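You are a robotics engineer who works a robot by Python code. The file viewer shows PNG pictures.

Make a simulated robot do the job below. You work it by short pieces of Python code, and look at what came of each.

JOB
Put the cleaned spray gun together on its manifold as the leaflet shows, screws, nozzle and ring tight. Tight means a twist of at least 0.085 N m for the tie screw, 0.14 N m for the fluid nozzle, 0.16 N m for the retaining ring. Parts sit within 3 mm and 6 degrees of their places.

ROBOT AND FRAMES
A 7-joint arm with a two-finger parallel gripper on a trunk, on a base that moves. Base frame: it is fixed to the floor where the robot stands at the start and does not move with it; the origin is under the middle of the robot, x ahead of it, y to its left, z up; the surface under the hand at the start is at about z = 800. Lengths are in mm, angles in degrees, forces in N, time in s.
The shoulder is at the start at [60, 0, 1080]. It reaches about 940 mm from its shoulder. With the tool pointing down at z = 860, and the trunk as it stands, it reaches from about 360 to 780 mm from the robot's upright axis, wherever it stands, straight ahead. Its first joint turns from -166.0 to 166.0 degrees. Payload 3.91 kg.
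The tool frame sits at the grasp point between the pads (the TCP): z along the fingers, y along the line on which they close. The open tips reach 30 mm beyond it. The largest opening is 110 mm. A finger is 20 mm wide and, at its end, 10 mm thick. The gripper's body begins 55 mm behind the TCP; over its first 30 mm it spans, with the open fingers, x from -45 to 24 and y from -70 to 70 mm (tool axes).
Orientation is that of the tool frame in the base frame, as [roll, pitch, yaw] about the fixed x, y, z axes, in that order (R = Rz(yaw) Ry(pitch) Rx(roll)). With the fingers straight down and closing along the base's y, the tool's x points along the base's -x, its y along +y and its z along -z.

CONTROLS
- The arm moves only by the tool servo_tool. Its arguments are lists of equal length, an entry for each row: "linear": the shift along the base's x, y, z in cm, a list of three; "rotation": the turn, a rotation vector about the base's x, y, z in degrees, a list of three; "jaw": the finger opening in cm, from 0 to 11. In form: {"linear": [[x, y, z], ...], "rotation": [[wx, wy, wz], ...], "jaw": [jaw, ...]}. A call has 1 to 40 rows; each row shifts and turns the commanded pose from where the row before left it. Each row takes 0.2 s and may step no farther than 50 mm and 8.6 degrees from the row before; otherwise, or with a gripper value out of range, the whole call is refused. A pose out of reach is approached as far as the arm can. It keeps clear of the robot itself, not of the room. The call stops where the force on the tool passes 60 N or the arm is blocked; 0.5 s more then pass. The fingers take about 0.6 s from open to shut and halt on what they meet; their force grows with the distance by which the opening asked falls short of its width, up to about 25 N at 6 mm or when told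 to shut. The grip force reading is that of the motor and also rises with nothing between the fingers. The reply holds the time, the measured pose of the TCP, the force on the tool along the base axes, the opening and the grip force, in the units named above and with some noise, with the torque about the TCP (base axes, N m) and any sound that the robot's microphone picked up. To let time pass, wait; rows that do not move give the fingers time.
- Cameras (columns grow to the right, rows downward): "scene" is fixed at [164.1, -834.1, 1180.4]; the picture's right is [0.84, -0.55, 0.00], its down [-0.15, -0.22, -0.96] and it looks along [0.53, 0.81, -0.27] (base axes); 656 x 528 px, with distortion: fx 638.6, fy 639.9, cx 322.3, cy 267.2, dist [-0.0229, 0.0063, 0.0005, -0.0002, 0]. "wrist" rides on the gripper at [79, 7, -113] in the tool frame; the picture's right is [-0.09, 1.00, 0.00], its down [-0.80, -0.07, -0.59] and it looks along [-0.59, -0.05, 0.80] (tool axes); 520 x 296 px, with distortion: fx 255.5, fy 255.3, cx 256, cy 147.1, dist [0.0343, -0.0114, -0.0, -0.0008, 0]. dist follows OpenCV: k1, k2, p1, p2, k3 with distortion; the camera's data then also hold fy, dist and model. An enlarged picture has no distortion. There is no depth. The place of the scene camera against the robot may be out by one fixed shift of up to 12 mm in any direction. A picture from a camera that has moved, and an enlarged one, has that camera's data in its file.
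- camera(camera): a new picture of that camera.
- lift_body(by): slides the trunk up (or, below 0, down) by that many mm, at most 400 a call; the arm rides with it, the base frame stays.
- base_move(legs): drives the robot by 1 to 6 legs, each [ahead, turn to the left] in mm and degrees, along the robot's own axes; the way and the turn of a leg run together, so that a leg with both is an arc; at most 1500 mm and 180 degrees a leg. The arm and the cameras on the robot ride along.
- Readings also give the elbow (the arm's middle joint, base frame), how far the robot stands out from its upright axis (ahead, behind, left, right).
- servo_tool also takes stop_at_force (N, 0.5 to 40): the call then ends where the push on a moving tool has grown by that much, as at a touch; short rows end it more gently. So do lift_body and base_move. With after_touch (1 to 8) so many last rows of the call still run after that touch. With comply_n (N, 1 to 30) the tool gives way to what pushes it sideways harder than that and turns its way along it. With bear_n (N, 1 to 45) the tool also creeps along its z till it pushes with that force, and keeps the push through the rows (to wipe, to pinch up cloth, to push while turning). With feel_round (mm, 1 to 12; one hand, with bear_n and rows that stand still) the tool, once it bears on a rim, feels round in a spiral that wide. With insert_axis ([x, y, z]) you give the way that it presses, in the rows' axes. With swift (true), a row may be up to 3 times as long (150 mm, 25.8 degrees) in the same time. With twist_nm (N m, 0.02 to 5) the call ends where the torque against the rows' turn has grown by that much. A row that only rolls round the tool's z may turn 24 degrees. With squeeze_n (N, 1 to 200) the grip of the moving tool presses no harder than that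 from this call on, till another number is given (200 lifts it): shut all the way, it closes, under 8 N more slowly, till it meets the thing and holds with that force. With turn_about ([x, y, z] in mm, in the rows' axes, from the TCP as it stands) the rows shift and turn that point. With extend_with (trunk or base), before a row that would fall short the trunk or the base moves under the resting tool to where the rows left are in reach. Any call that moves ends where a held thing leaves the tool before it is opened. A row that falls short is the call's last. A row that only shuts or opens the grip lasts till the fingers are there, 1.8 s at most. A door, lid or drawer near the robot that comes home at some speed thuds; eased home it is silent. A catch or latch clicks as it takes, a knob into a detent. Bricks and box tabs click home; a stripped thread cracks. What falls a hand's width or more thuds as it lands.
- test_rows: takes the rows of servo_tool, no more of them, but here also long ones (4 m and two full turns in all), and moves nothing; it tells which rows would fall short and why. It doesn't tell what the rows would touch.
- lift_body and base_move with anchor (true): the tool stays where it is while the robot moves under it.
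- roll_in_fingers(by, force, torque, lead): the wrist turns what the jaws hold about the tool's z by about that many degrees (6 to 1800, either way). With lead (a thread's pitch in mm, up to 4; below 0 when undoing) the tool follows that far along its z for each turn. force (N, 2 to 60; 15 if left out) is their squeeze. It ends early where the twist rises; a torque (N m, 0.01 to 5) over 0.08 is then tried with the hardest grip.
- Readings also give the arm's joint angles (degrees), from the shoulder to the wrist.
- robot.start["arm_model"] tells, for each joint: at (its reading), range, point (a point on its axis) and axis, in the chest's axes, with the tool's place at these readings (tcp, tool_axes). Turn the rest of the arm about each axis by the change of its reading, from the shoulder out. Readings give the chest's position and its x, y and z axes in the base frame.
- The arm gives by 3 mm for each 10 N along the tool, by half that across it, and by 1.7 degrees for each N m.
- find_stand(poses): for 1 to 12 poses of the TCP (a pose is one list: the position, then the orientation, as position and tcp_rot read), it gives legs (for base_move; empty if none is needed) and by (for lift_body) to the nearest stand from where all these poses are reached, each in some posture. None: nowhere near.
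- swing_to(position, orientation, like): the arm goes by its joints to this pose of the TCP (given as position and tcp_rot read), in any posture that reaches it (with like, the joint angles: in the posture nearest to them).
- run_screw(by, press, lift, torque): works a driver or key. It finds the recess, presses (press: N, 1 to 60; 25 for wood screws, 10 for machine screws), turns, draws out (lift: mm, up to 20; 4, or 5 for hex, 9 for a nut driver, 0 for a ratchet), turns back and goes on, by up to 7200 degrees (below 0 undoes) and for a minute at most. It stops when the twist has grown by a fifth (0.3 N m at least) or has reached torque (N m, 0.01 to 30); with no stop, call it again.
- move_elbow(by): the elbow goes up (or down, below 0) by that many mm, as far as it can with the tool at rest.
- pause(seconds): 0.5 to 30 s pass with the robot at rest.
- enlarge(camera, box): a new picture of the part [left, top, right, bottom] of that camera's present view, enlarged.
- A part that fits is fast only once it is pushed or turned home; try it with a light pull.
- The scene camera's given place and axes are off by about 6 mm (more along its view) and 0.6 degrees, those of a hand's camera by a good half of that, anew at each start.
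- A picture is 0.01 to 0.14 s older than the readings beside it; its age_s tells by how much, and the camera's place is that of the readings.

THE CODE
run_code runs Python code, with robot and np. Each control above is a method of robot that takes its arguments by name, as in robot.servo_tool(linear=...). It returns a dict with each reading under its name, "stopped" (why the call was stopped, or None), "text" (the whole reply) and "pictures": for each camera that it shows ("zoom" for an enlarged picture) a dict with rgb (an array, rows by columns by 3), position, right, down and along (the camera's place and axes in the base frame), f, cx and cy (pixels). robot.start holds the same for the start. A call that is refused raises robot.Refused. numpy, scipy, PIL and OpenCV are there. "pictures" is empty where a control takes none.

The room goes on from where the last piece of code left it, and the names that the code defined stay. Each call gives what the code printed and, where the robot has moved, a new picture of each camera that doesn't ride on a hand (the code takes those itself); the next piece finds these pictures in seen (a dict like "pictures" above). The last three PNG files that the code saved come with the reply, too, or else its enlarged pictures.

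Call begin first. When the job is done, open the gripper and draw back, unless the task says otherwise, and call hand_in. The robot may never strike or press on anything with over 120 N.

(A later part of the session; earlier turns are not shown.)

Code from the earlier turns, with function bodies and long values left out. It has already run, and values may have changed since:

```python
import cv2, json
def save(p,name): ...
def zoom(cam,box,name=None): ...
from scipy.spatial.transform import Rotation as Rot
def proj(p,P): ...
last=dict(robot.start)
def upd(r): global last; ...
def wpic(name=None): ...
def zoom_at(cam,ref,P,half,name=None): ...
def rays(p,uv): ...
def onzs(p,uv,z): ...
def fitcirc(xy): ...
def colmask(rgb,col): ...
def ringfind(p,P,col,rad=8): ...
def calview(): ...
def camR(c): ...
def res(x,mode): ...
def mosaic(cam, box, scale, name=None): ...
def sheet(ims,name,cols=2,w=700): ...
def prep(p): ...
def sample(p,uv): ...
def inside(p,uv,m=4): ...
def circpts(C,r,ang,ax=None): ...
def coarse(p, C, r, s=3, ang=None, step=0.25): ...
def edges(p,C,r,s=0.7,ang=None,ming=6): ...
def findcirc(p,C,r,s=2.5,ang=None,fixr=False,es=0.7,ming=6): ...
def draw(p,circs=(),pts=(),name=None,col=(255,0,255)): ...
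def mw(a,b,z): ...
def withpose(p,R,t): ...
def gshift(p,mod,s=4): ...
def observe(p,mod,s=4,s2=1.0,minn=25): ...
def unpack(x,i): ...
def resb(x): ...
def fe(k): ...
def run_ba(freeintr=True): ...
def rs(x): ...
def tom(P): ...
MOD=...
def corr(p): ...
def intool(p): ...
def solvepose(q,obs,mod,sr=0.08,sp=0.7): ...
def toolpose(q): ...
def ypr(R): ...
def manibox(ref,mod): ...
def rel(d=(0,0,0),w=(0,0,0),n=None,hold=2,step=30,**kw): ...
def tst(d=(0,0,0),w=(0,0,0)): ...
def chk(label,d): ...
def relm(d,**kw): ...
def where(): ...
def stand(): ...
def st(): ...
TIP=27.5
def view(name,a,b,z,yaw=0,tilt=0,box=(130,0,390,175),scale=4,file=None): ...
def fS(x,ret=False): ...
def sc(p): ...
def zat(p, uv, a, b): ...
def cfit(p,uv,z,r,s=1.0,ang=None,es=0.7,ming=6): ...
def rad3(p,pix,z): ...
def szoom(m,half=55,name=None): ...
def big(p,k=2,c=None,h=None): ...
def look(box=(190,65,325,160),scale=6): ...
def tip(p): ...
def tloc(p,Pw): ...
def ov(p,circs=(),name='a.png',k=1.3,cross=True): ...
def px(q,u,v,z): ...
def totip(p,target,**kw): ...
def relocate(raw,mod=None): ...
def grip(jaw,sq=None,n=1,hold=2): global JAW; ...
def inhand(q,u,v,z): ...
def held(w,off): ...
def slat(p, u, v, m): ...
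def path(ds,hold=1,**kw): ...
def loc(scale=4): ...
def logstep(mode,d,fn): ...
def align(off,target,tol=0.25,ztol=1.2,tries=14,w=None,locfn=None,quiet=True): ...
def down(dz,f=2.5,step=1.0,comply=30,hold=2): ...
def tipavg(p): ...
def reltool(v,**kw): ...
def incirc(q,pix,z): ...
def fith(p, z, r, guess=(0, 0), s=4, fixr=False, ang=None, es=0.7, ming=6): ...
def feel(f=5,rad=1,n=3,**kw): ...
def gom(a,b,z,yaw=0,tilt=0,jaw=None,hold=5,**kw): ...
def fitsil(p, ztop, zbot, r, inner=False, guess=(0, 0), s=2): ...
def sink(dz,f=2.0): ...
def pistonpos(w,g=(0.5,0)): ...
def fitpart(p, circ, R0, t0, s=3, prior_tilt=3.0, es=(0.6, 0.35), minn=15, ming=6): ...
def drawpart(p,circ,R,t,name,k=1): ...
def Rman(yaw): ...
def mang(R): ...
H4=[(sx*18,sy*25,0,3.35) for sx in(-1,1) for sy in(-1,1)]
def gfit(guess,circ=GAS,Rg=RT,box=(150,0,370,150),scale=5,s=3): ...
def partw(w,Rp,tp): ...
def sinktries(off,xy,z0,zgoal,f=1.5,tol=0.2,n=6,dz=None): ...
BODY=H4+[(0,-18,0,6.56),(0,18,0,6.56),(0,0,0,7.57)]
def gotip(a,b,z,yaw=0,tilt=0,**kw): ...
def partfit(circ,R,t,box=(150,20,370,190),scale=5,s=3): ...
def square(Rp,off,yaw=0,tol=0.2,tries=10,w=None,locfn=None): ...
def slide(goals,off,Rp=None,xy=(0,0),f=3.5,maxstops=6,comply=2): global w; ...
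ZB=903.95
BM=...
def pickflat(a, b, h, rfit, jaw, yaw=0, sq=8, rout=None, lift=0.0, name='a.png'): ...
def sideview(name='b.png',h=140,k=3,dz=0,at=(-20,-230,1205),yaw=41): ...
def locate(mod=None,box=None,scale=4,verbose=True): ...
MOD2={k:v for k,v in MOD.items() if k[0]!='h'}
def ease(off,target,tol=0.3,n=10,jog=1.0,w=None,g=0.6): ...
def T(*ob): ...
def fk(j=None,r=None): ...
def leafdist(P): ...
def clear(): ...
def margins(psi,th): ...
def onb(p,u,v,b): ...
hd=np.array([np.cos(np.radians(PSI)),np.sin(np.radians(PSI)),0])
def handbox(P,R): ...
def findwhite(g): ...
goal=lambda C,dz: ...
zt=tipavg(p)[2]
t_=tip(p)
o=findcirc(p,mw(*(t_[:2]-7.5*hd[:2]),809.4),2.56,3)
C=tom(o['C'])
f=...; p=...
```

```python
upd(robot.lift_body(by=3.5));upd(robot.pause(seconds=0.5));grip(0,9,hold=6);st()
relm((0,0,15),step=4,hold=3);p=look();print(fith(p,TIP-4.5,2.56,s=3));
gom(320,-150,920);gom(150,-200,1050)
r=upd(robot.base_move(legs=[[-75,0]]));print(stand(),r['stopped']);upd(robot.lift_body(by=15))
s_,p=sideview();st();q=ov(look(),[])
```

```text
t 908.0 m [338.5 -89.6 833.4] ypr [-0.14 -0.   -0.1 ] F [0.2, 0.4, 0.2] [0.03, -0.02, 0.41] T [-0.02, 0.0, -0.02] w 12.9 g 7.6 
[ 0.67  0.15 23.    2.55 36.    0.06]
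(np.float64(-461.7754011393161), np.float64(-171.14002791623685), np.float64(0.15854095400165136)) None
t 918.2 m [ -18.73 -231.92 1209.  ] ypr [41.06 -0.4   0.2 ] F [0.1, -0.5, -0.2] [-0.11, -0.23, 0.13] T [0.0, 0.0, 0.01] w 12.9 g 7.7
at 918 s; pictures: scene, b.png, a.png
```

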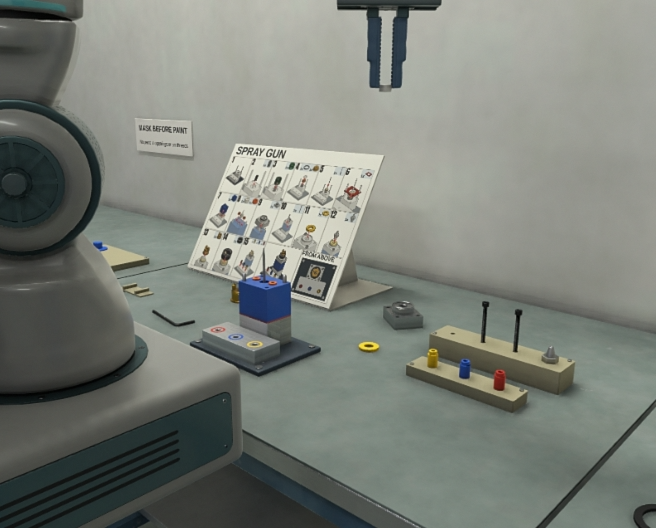

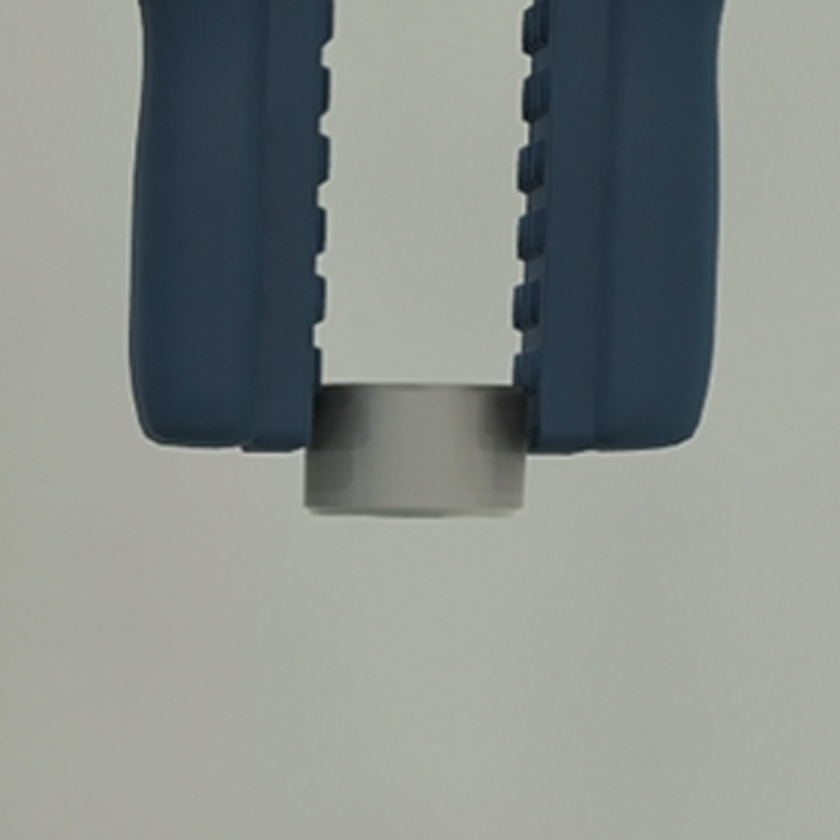

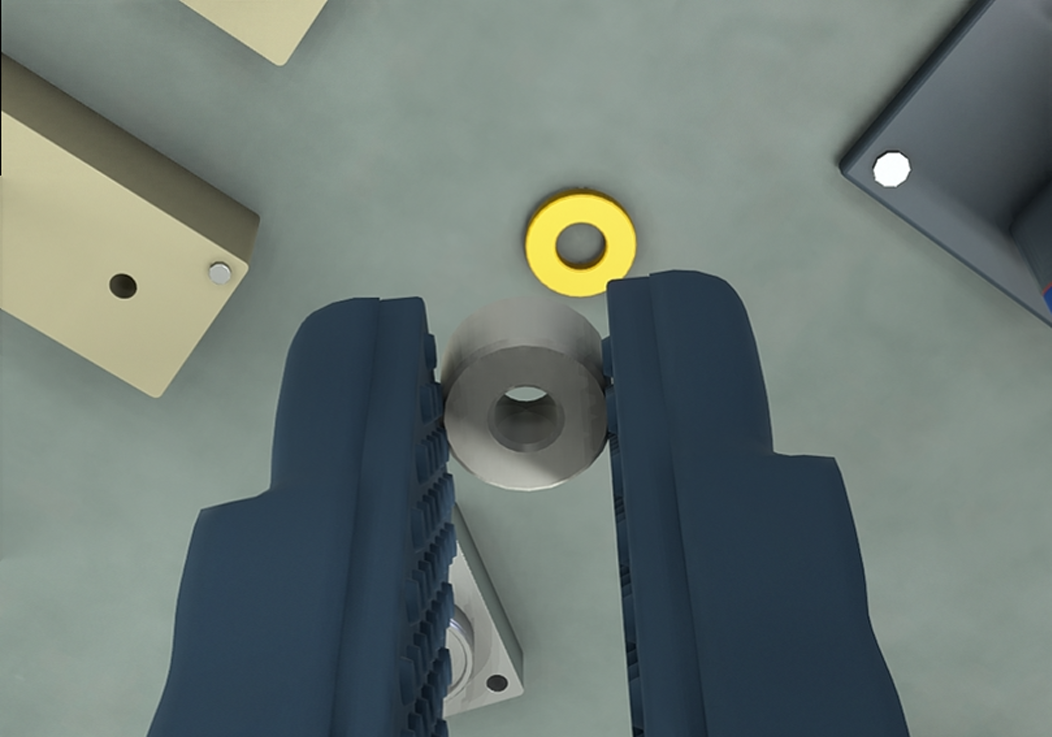

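```python
p=look();print(fith(p,23.9,2.55,s=2),fith(p,23.4,6.6,s=2));hh=fitsil(p,23.9,31.1,7.0);print(hh)
off=np.array([0.35,0.15,31.6])
LMOD={**MOD2,'bA':BM['bA'],'bB':BM['bB']};LBOX=(190,0,390,150)
gom(-10,-100,1100,70);gom(0,0,1030,90);w=loc();print(list(w['obs']),held(w,off),w['e'])
relm(np.array([0,0.2,962])-held(w,off),hold=4,step=12);w=align(off,(0,0.25,959),tol=0.5,ztol=1.5);print(list(w['obs']))
m=held(w,off);ov(big(loc(6),2,(0,0,955),170),[(m[0],m[1],m[2]+8.2,6.6),(m[0],m[1],m[2]+7.7,2.55)],'a.png',k=1)
s_=big(szoom((0,0,955)),3,(0,0,955),110);save(s_,'b.png')
```

```text
[-0.25  0.14 23.9   2.98 50.    0.06] [ 0.07  0.17 23.4   6.54 54.    0.07]
[ 0.36  0.33  7.1   0.2  13.   29.  ]
['yo', 'bo', 'ro', 'yi', 'bi', 'ri', 'bA', 'bB'] [  0.7   -2.57 999.36] [-0.57 -0.1   0.08 -0.37  2.87  1.68]
aligned after 1 err [-0.05 -0.11  0.83] feat 7
['yo', 'bo', 'ro', 'yi', 'bi', 'ri', 'bA']
at 925 s; pictures: scene, a.png, b.png
```

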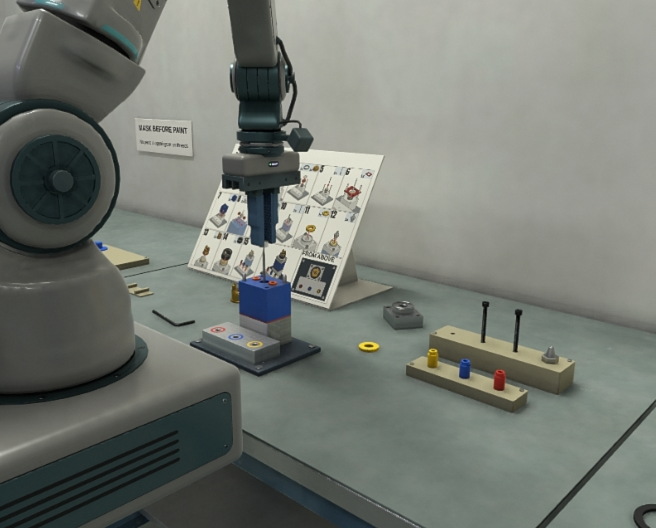

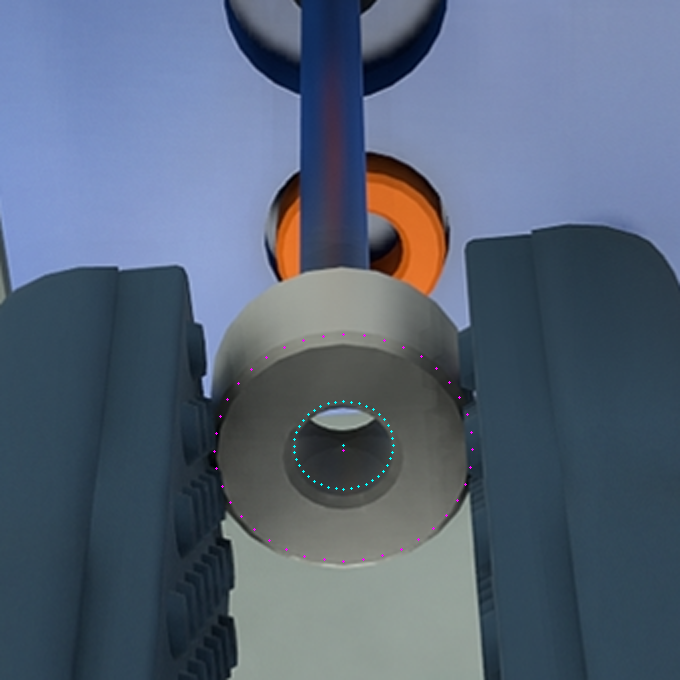

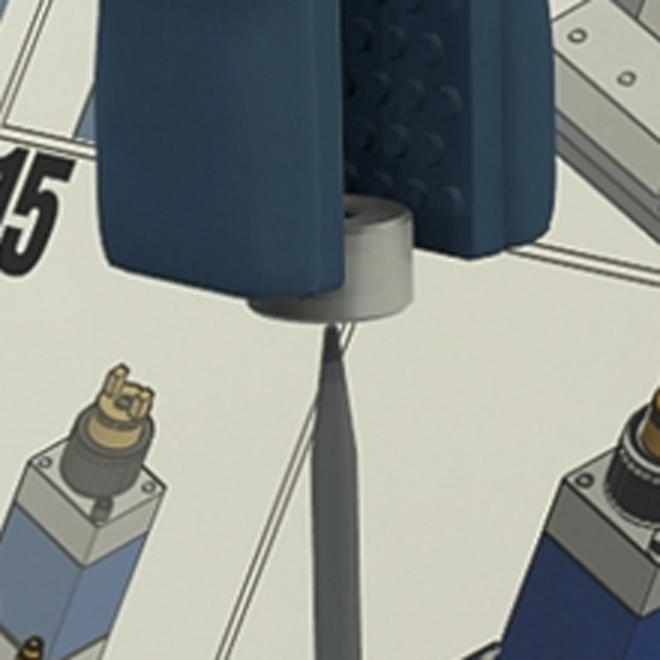

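```python
off=np.array([0.1,0.15,31.6])
print(slide((948,935,920,907),off,None,xy=(0,0.2),f=2.2,comply=1.5));st();print(list(w['obs']),w['e'])
m=held(w,off);ov(big(loc(6),2,(0,0,907),170),[(-0.11,0.16,ZB,7.57),(m[0],m[1],m[2]+.4,7)],'a.png',k=1)
s_=big(szoom((0,0,915)),3,(0,0,915),130);save(s_,'b.png')
```

```text
[  0.42  -0.   948.38] [0.1, 0.9, -0.5] 7
[  0.02   0.41 934.07] [0.4, 0.1, 0.2] 7
[ -0.39  -0.14 920.98] [-0.4, -0.4, -0.4] 7
[ -0.35   0.22 907.13] [-0.1, 0.8, 0.4] 7
True
t 938.1 m [ -1.09   1.88 939.  ] ypr [90.36 -0.1   0.1 ] F [-0.1, 0.8, 0.4] [-0.46, -0.36, -0.59] T [-0.03, 0.02, -0.01] w 12.8 g 8.5 
['yo', 'bo', 'ro', 'yi', 'bi', 'ri', 'bA'] [-0.48 -0.05  0.18 -0.54  1.23  0.11]
at 938 s; pictures: scene, a.png, b.png
```

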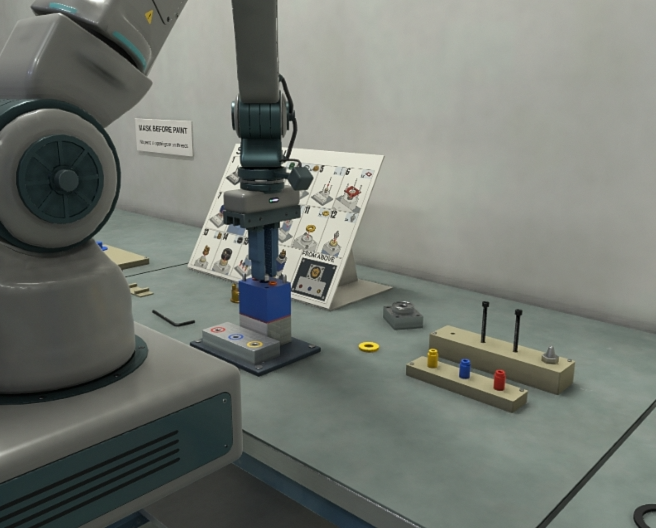

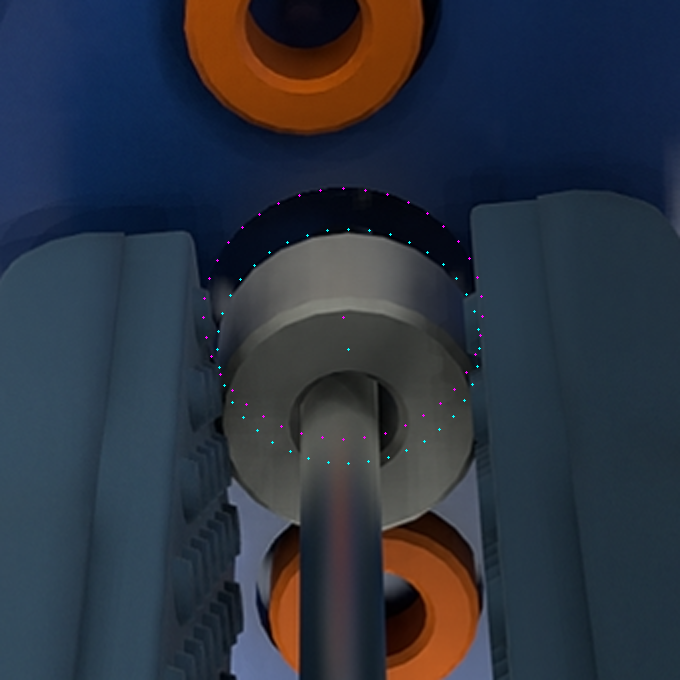

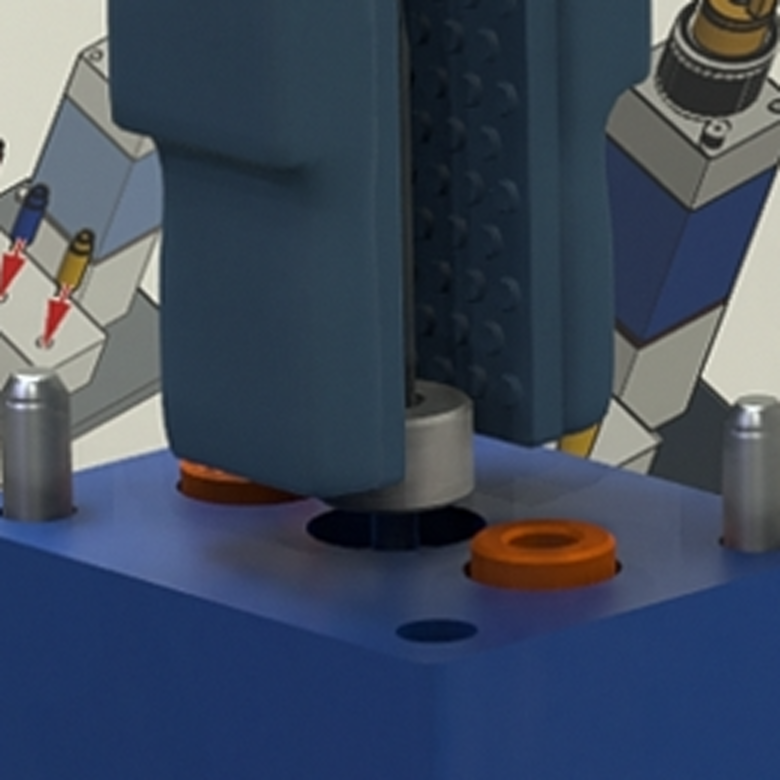

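```python
off=np.array([-0.25,0.2,31.6])
w=align(off,(-0.11,0.16,906),tol=0.3,ztol=1,tries=20,w=w)
sink(7.5,2);w=loc(6);m=held(w,off);print(m,tip(w));st()
ov(big(w,2,(0,0,907),170),[(-0.11,0.16,ZB,7.57),(m[0],m[1],m[2]+.4,7)],'a.png',k=1)
s_=big(szoom((0,0,915)),3,(0,0,915),130);save(s_,'b.png')
```

```text
aligned after 10 err [0.25 0.05 0.79] feat 7
STOPPED the force on the tool changed by as much as was asked; the commanded pose is now
[ -0.35   0.42 900.04] [ -0.14   0.21 904.14]
t 948.3 m [  0.2    1.26 930.3 ] ypr [90.36 -0.    0.1 ] F [-0.1, -0.1, -1.4]  T [0.0, 0.0, -0.02] w 12.8 g 8.3 the force on the tool changed by as much as was asked; the commanded pose is now the measured one
at 948 s; pictures: scene, a.png, b.png
```

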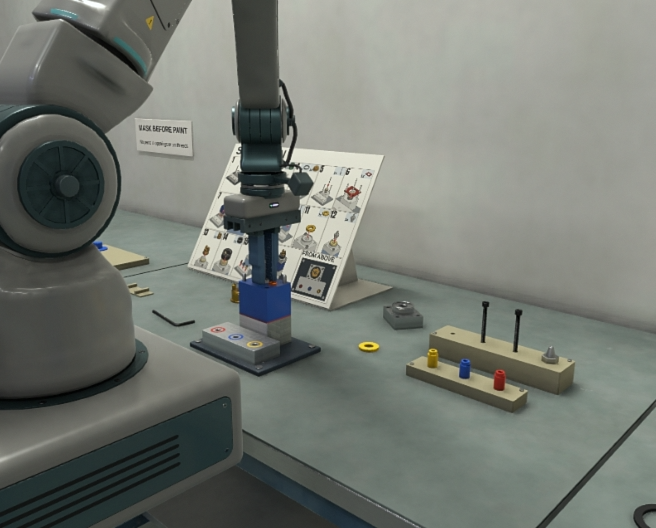

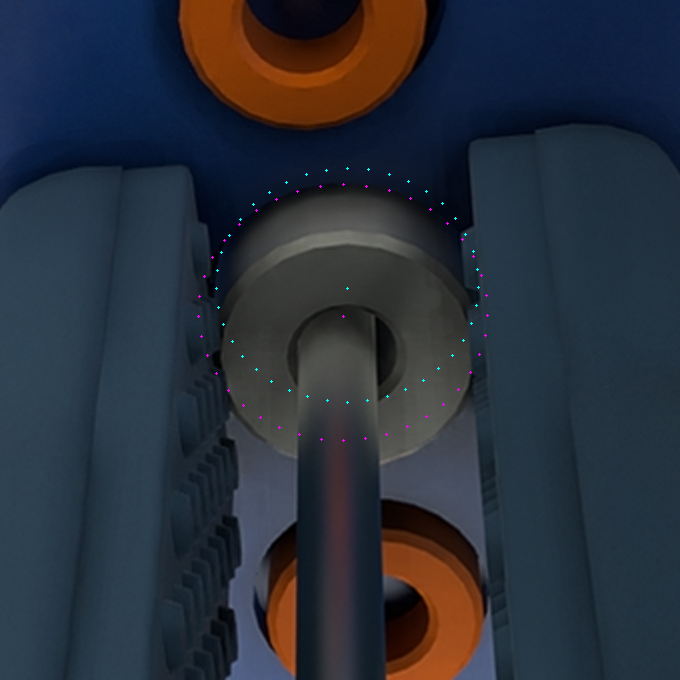

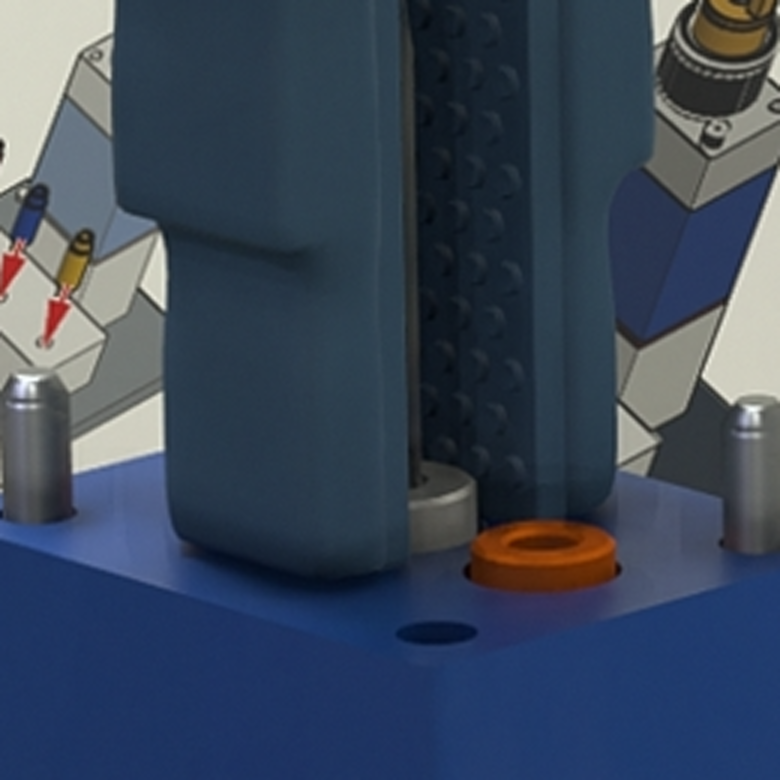

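```python
upd(robot.pause(seconds=0.5)); st()
grip(2.0,hold=4);relm((0,0,20),step=4,stop_at_force=4);relm((0,0,60),step=12,hold=4)
s_=big(szoom((0,0,915)),3,(0,0,915),130);save(s_,'b.png')
gom(-30,0,1030,0,0,jaw=11)
LBOX=(150,0,370,170);LMOD=MOD2
w=loc(6);print(list(w['obs']),tip(w),w['e'])
R,t,ob,rms=fitpart(w,[BODY[i] for i in(0,3)],Rman(0),mw(0,0,903.9),s=1,prior_tilt=0.1);print(tom(t),mang(R),ob,rms)
for nm,c in [('sL',(0,18,906.4,3.0)),('sR',(0,-18,906.4,3.0)),('pk',(0,0,907.9,6.6))]:
    o=findcirc(w,mw(*c[:3]),c[3],1.2);print(nm,None if o is None else (tom(o['C']),round(o['r'],2),o['n']))
wq=big(w,1.6,(0,0,915),280);save(wq,'a.png')
```

```text
t 948.8 m [  0.2    1.26 930.2 ] ypr [90.36 -0.1   0.1 ] F [-0.7, -1.1, 0.5] [0.33, -0.09, -0.13] T [0.02, -0.03, 0.01] w 12.8 g 8.6 
['yo', 'bo', 'ro', 'yi', 'bi', 'ri', 'rv1', 'rv3', 'rv4'] [ -29.12    0.09 1001.07] [-0.1   0.04  0.04  0.49 -0.13 -0.51]
[ -0.49  -0.24 903.95] [ 0.   -0.01 -0.01] {0: 60, 1: 60} 0.018831712883178916
sL (array([ -0.9 ,  17.83, 906.4 ]), np.float64(2.95), 60)
sR (array([ -0.08, -17.8 , 906.4 ]), np.float64(2.95), 60)
pk (array([ -0.83,   0.02, 907.9 ]), np.float64(6.97), 54)
at 957 s; pictures: scene, b.png, a.png
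```

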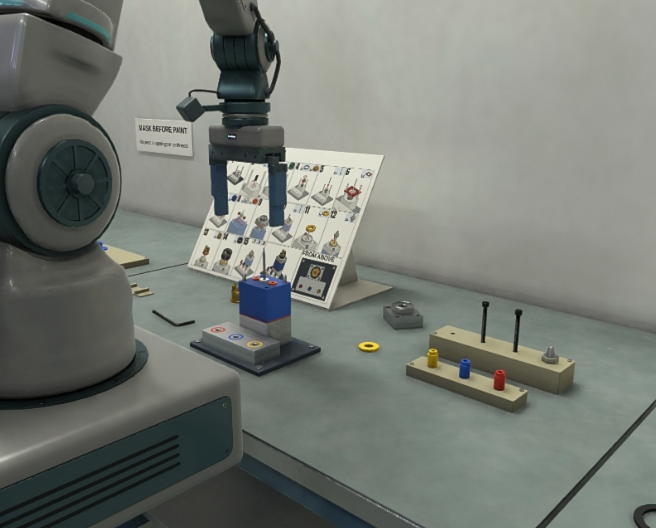

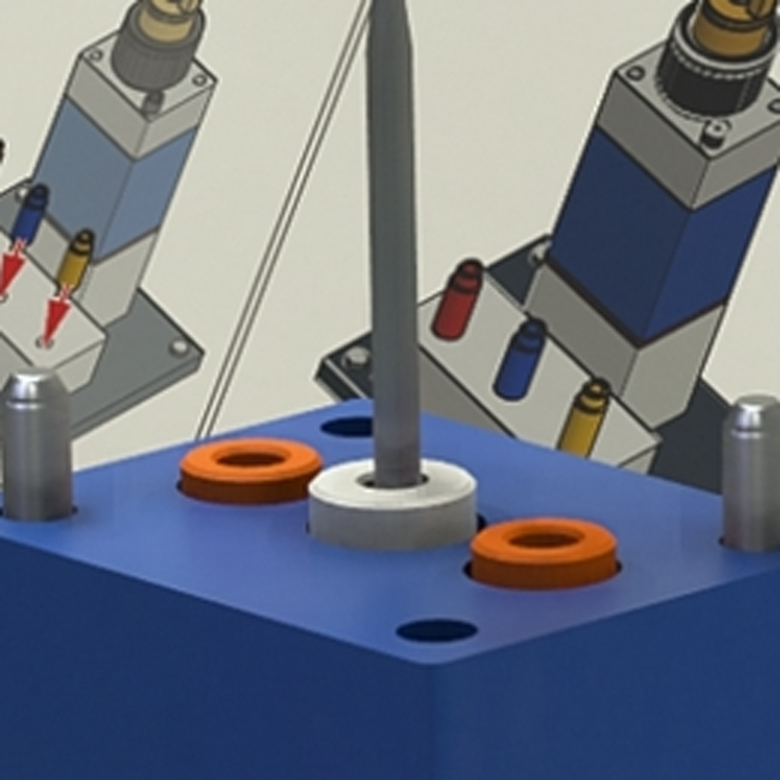

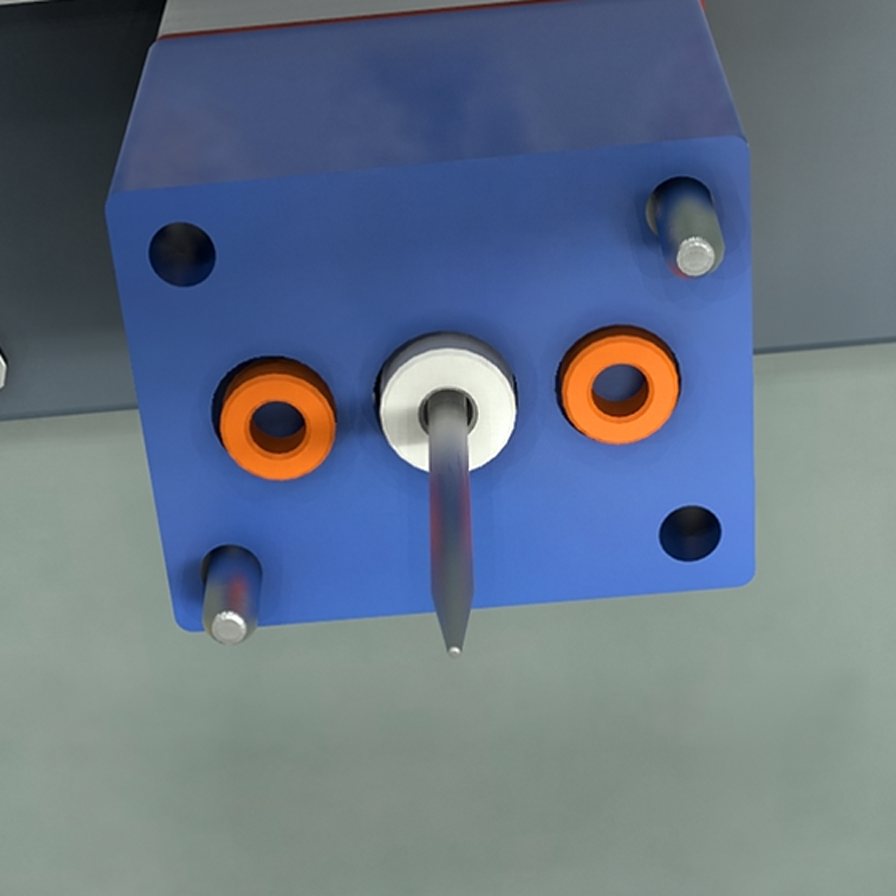

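```python
HEAD=[(x,y,0,3.37) for x,y,_,_ in H4]
gom(60,-80,1060,-15,0);gotip(229.9,-90.6,960,-34.6,-12,jaw=8.4);clear();gotip(229.9,-90.6,850,-34.6,-12,step=20);clear();st()
p,R,t,ob,rms=partfit(HEAD,Rman(-34.6),mw(229.9,-90.6,821.4),s=5);print(tom(t),mang(R),ob,rms,tip(p),tloc(p,t))
drawpart(p,HEAD+[(0,0,12,18),(0,0,12,16),(0,0,10,7.5)],R,t,'a.png')
ZH=big(szoom((230,-90,820)),3,(230,-90,820),130);save(ZH,'b.png')
```

```text
fore axis 205 wrist axis 141 hand 83 | hand max a 335 max b -19 min z 1027 wrist [ 272.62 -115.94 1184.9 ] elbow [ -63.12 -152.67 1284.27] [-2.5, 56.8, 4.7, 55.9, 3.6, 77.1, 38.7]
fore axis 171 wrist axis 134 hand 70 | hand max a 331 max b -20 min z 925 wrist [ 268.53 -117.95 1081.16] elbow [ -43.52 -152.67 1240.39] [-2.4, 64.0, 4.4, 59.2, 4.0, 66.0, 37.4]
t 963.4 m [234.13 -94.14 880.7 ] ypr [-34.54 -12.     0.2 ] F [0.1, -0.6, 0.0] [0.14, 0.04, -0.4] T [0.01, -0.02, 0.01] w 84.0 g 0.1 
[228.37 -91.59 821.76] [-34.63  -0.01  -0.27] {0: 60, 1: 60, 2: 57, 3: 60} 0.04288758759445054 [229.17 -90.47 853.05] [-6.43 -1.43 58.12]
at 963 s; pictures: scene, a.png, b.png
```

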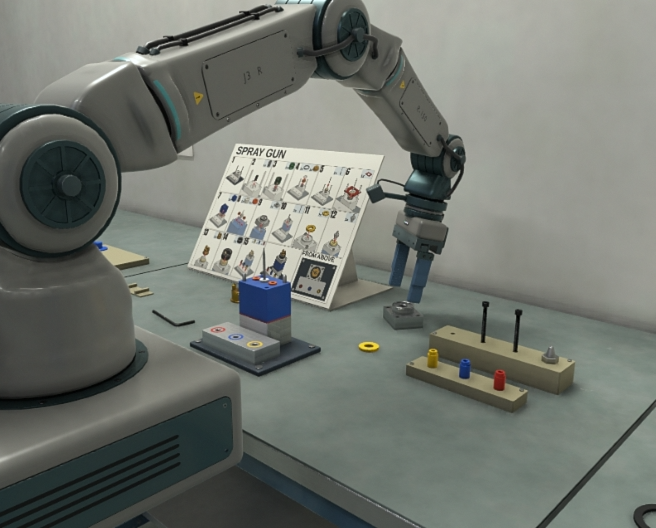

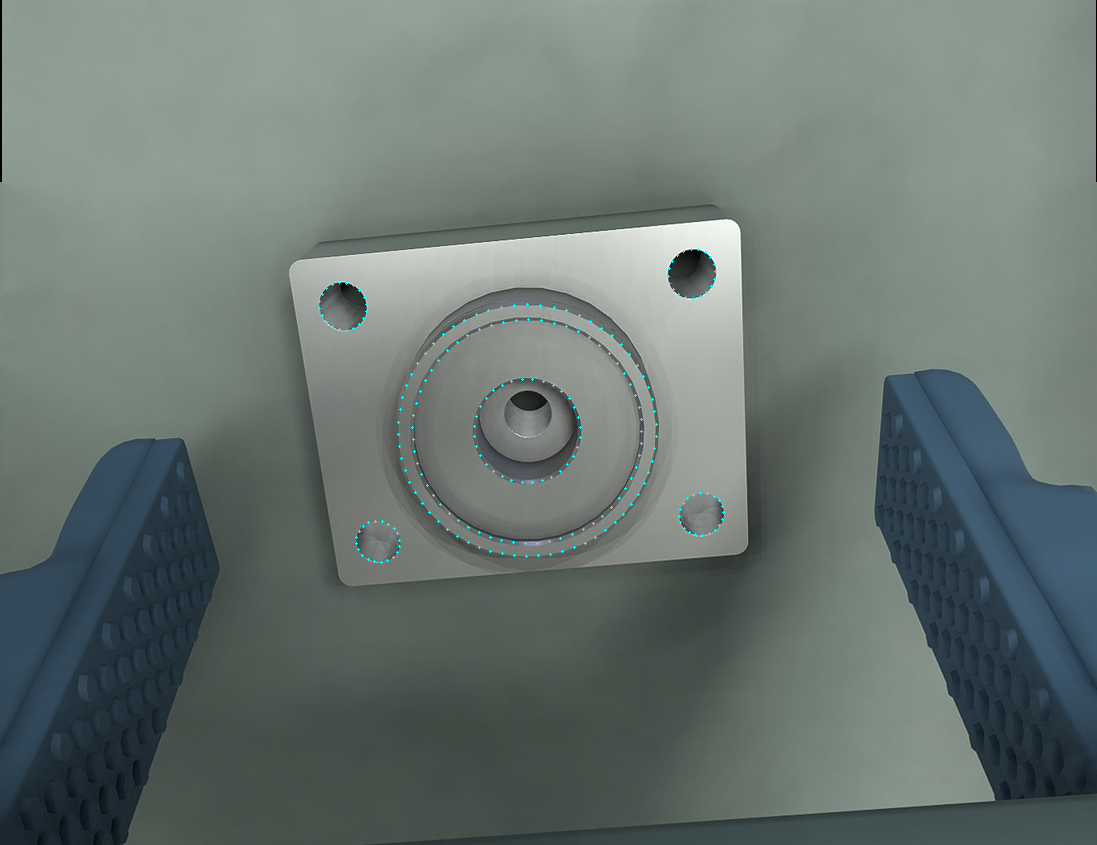

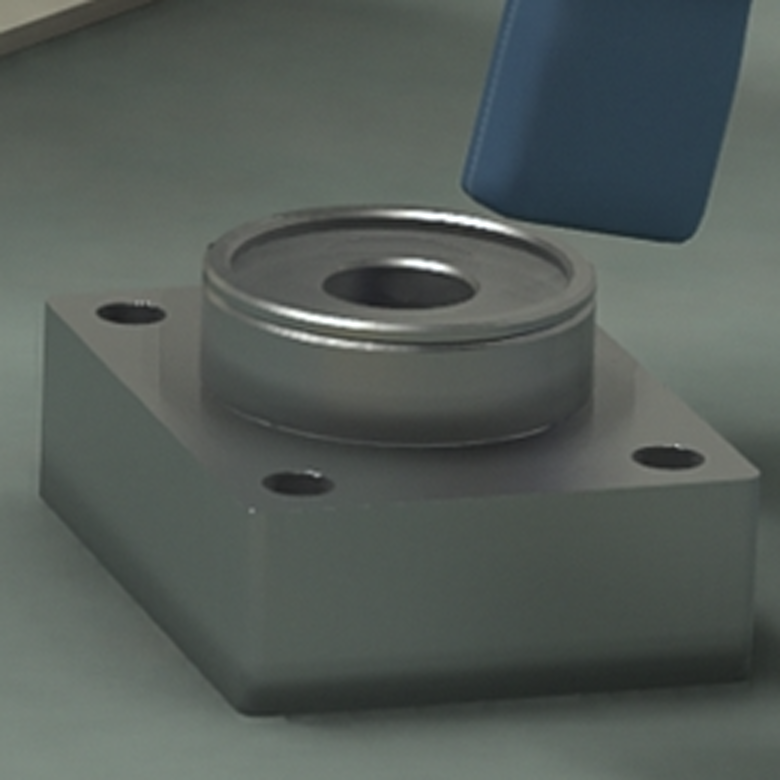

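```python
totip(p,tom(t+R.apply([-1.4,0,5])),hold=4,step=10)
p,R,t,ob,rms=partfit(HEAD,R,t);d=tom(t+R.apply([-1.4,0,-14]))-tip(p);print(d,rms)
relm(d,step=3,hold=3,stop_at_force=4);p,R,t,ob,rms=partfit(HEAD,R,t);d=tom(t+R.apply([-1.4,0,-14]))-tip(p);print(d,rms,mang(R))
if np.linalg.norm(d)>1.6: relm(d*0.6,hold=3,stop_at_force=4);p,R,t,ob,rms=partfit(HEAD,R,t);print(tom(t+R.apply([-1.4,0,-14]))-tip(p))
P_,R_=toolpose(p);HR0=R_.inv()*Rman(mang(R)[0])
grip(0,25,hold=6);st()
relm((0,0,15),step=3,hold=4);st()
p,HR,Ht=gfit(tloc(p,t),HEAD,HR0,box=(150,20,370,190));drawpart(p,HEAD,HR,Ht,'a.png');clear()
```

```text
[ -0.58  -0.43 -18.92] 0.05187887792526188
[1.43 1.45 1.91] 0.05268871694107805 [-34.57   0.06   0.15]
[0.24 0.44 0.58]
t 969.9 m [232.48 -94.15 834.3 ] ypr [-34.54 -12.     0.2 ] F [-0.5, 0.7, 1.2] [-0.04, 0.0, 0.75] T [-0.12, -0.07, 0.04] w 63.7 g 24.9 
t 971.8 m [231.42 -93.89 848.9 ] ypr [-34.54 -12.     0.2 ] F [0.5, 0.6, -6.2] [0.02, 0.38, -5.43] T [0.01, -0.02, -0.02] w 63.7 g 25.0 
in tool [ 1.71  0.12 12.9 ] [0.17 0.19 0.03] {0: 60, 1: 60, 2: 58, 3: 57} rms 0.05
fore axis 166 wrist axis 133 hand 71 | hand max a 329 max b -20 min z 893 wrist [ 265.67 -117.24 1050.08] elbow [ -37.82 -151.77 1225.11] [-2.5, 66.4, 4.3, 59.7, 4.1, 63.2, 37.0]
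at 972 s; pictures: scene, a.png
```

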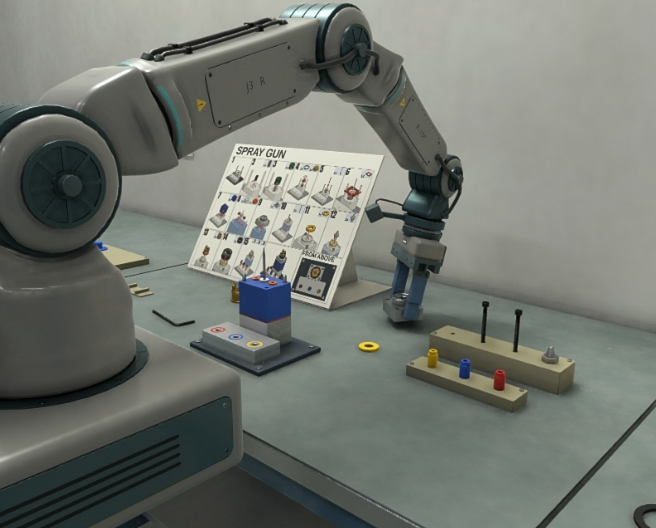

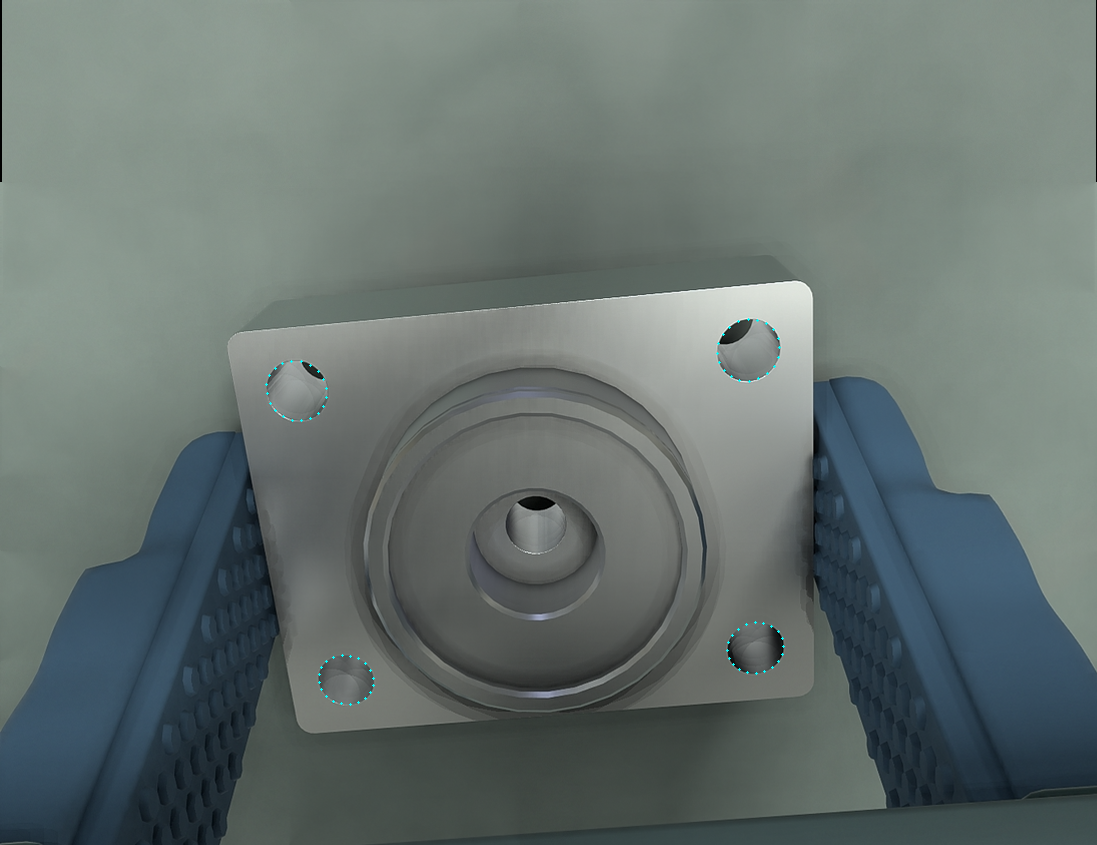

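```python
relm((0,-20,60),step=12);gom(150,-170,1020,-20,-12,step=20);gom(-20,-230,1190,41,-12,step=20,astep=5);gom(-20,-230,1190,41,-42,astep=4);st()
p=look((212,89,299,138));m=tip(p);s_=big(szoom(m),2,m,220);save(s_,'b.png')
gom(-20,-230,1190,41,-12,astep=4)
p,R_,t_=gfit(Ht,HEAD,HR,box=(150,20,370,190),s=1.5)
```

```text
t 982.6 m [ -20.34 -230.91 1190.5 ] ypr [ 41.06 -42.1   -0.1 ] F [-0.8, 0.0, -4.9] [0.18, 0.22, -5.45] T [0.07, -0.03, 0.03] w 63.7 g 25.2 
in tool [ 1.66  0.13 13.01] [-0.09 -0.32 -0.06] {0: 54, 1: 59, 2: 60, 3: 60} rms 0.04
at 985 s; pictures: scene, b.png
```

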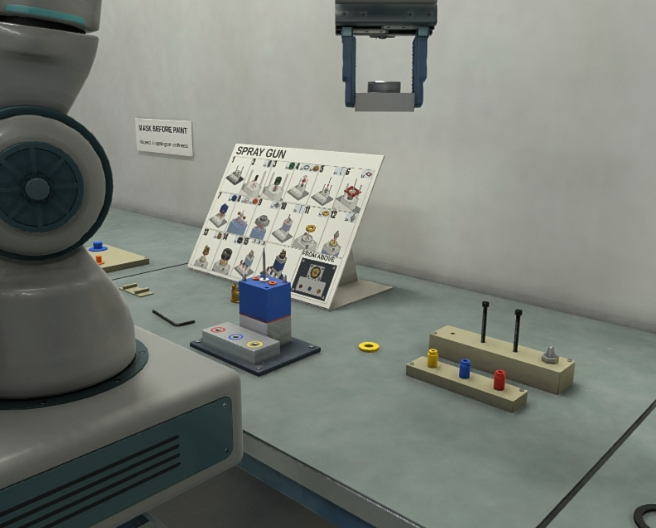

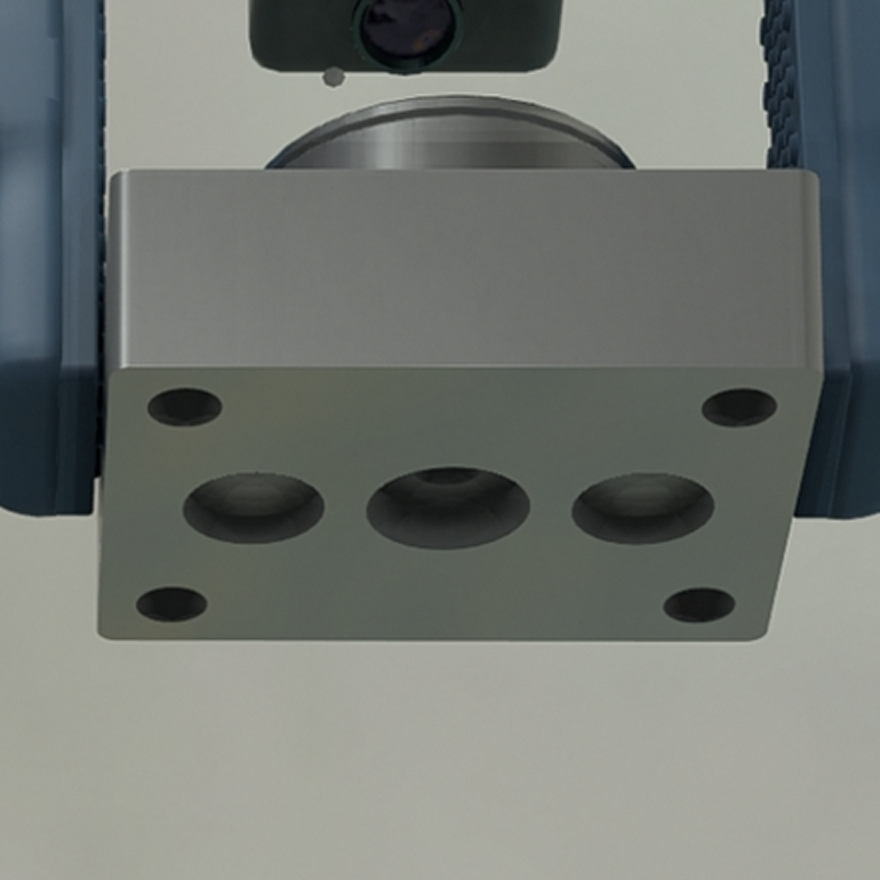

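```python
HR=HR0*Rot.from_euler('xyz',[0.08,0.02,0],degrees=True);Ht=np.array([1.68,0.12,12.97]);off=Ht+HR.apply([0,0,-20])
gom(-10,-110,1110,10,-12,step=25);gotip(-1.7,0,1000,0,-12,step=25);st()
LBOX=(150,0,370,90);LMOD=MOD2
w=loc();print(list(w['obs']),partw(w,HR,off),w['e'])
w=square(HR,off,w=w)
relm(np.array([-0.2,0,963])-held(w,off),hold=4,step=10);w=align(off,(-0.2,0,960),tol=0.5,ztol=2)
print(slide((945,932,919.5),off,HR,xy=(-0.2,0),f=2.5,comply=2));print(list(w['obs']),w['e'])
s_=big(szoom((0,0,925)),2,(0,0,925),210)
P,R=toolpose(w);Rp=R*HR;tp=P+R.apply(Ht);im=s_['rgb'].copy()
for sx,sy in[(-1,1),(-1,-1),(1,-1)]:
    for z in np.linspace(-20,0,6):
        for x in proj(s_,tp+Rp.apply([[sx*24.3,sy*31.3,z]])): cv2.circle(im,(int(round(x[0])),int(round(x[1]))),1,(0,255,255),-1)
save(im,'b.png')
```

```text
t 989.9 m [   5.27    1.36 1025.3 ] ypr [  0.06 -11.8    0.3 ] F [0.9, -0.7, -5.1] [-0.13, 0.25, -5.69] T [0.01, -0.01, -0.01] w 63.7 g 24.5 
['yo', 'bo', 'ro', 'yi', 'bi', 'ri', 'rv1'] (array([  0.46,   0.39, 992.33]), array([ 0.08, -0.13,  0.19])) [-0.05  0.01  0.06 -0.26  0.59 -0.18]
squared after 4 (array([  1.5 ,   0.14, 992.79]), array([ 0.09, -0.12,  0.09]))
aligned after 2 err [ 0.09 -0.37 -0.25] feat 7
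(array([ -0.72,   0.36, 944.08]), array([ 0.08, -0.19,  0.14])) [-0.3, 0.0, -4.7] 7
(array([  0.3 ,   0.35, 932.09]), array([ 0.09, -0.14,  0.14])) [1.0, 0.6, -5.0] 7
(array([ -0.38,  -0.27, 919.17]), array([ 0.09, -0.17,  0.16])) [-0.2, -1.1, -5.2] 7
True
['yo', 'bo', 'ro', 'yi', 'bi', 'ri', 'rv1'] [-0.09 -0.04 -0.04  0.76  0.19 -0.07]
at 1007 s; pictures: scene, b.png
```

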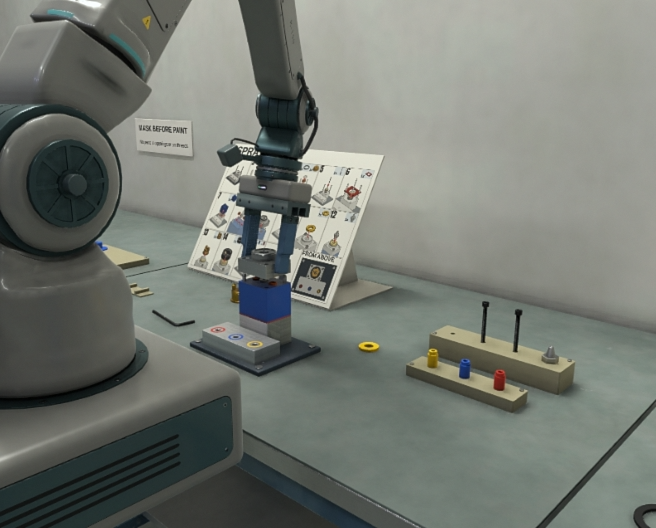

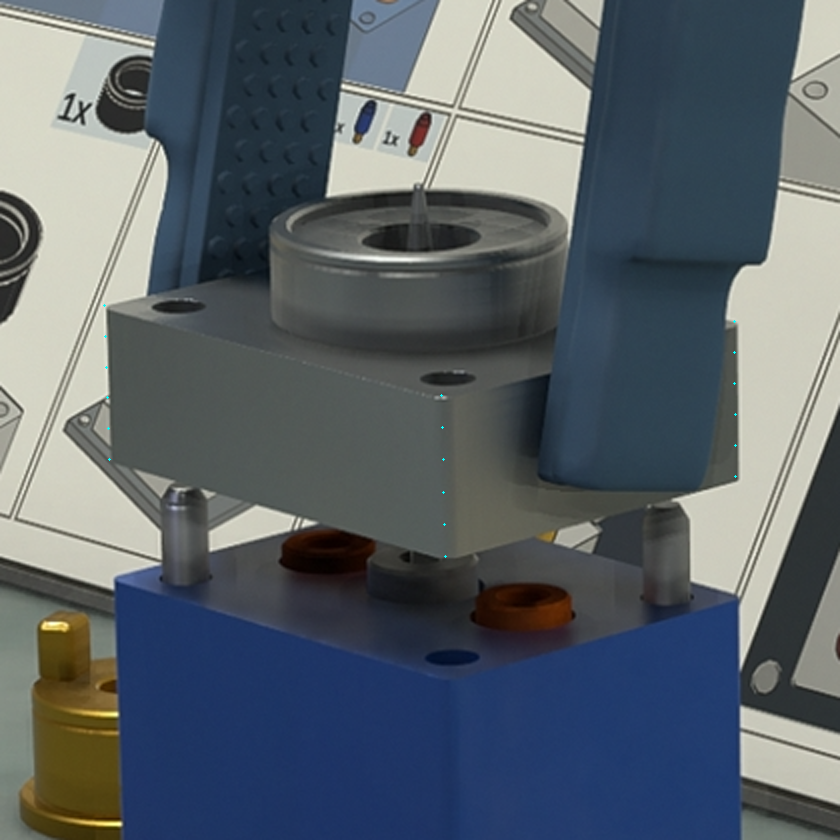

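```python
print(MOD2, MOD)
st(); print(last['text'])
```

```text
{'yo': (-58, -42, 831.9, 10.93), 'bo': (-58, 0, 831.9, 10.93), 'ro': (-58, 42, 831.9, 10.93), 'yi': (-58, -42, 831.9, 7.98), 'bi': (-58, 0, 831.9, 7.98), 'ri': (-58, 42, 831.9, 7.98), 'rv1': (-75, -70, 811.75, 4.8), 'rv2': (-75, 70, 811.75, 4.8), 'rv3': (30, -70, 811.75, 4.8), 'rv4': (30, 70, 811.75, 4.8)} {'yo': (-58, -42, 831.9, 10.93), 'bo': (-58, 0, 831.9, 10.93), 'ro': (-58, 42, 831.9, 10.93), 'yi': (-58, -42, 831.9, 7.98), 'bi': (-58, 0, 831.9, 7.98), 'ri': (-58, 42, 831.9, 7.98), 'hA': (-18, -25, 851.5, 3.57), 'hB': (18, 25, 851.5, 3.57), 'rv1': (-75, -70, 811.75, 4.8), 'rv2': (-75, 70, 811.75, 4.8), 'rv3': (30, -70, 811.75, 4.8), 'rv4': (30, 70, 811.75, 4.8)}
t 1007.1 m [  3.75   0.18 952.7 ] ypr [  0.06 -11.7    0.3 ] F [-0.2, -1.1, -5.2] [-0.04, -0.28, -5.8] T [-0.03, -0.06, 0.0] w 63.7 g 25.1 
clock: 1007.1
position: [600.6, -11.6, 952.7]
tcp_rot: [179.7, -11.7, -166.2]
force: [-0.2, -1.1, -5.2]
mean force: [-0.04, -0.28, -5.8]
ft_torque: [-0.03, -0.06, 0.0]
width: 63.7
gripper_force: 25.1
joint angles: [-6.1, 33.8, 18.7, 110.2, -7.3, 48.5, 28.1]
elbow: [469.6, -179.6, 1404.8]
joints allow a turn about the tool's z of: [200.0, -250.0]
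trunk travel left (down, up): [-553.0, 57.0]
robot x, y, heading: [189.0, -288.6, 13.9]
stands out: [567.0, 251.0, 258.0, 258.0]
chest position: [189.8, -287.5, 1107.9]
chest axes: [[0.9714, 0.2376, -0.0004], [-0.2376, 0.9714, -0.0002], [0.0003, 0.0003, 1.0]]
at 1007 s; pictures: none, as the robot has not moved
```

```python
w,ok=sinktries(off,(-0.2,-0.05),917.0,910,f=3,tol=0.28,n=3)
print(ok,partw(w,Rot.identity() if 'HR' not in globals() else HR,off));st()
save(big(szoom((0,0,915)),3,(0,0,915),140),'b.png')
wpic('a.png')
```

```text
aligned after 18 err [ 0.09 -0.14  0.55] feat 7
 try 0 [  0.17   0.47 910.18] [0.2, -0.4, -5.6]
True (array([  0.17,   0.47, 910.18]), array([ 0.08, -0.17,  0.15]))
t 1024.5 m [  5.37   0.09 942.7 ] ypr [  0.06 -11.7    0.3 ] F [0.2, -0.4, -5.6]  T [0.02, 0.01, -0.05] w 63.7 g 25.0
at 1024 s; pictures: scene, b.png, a.png
```

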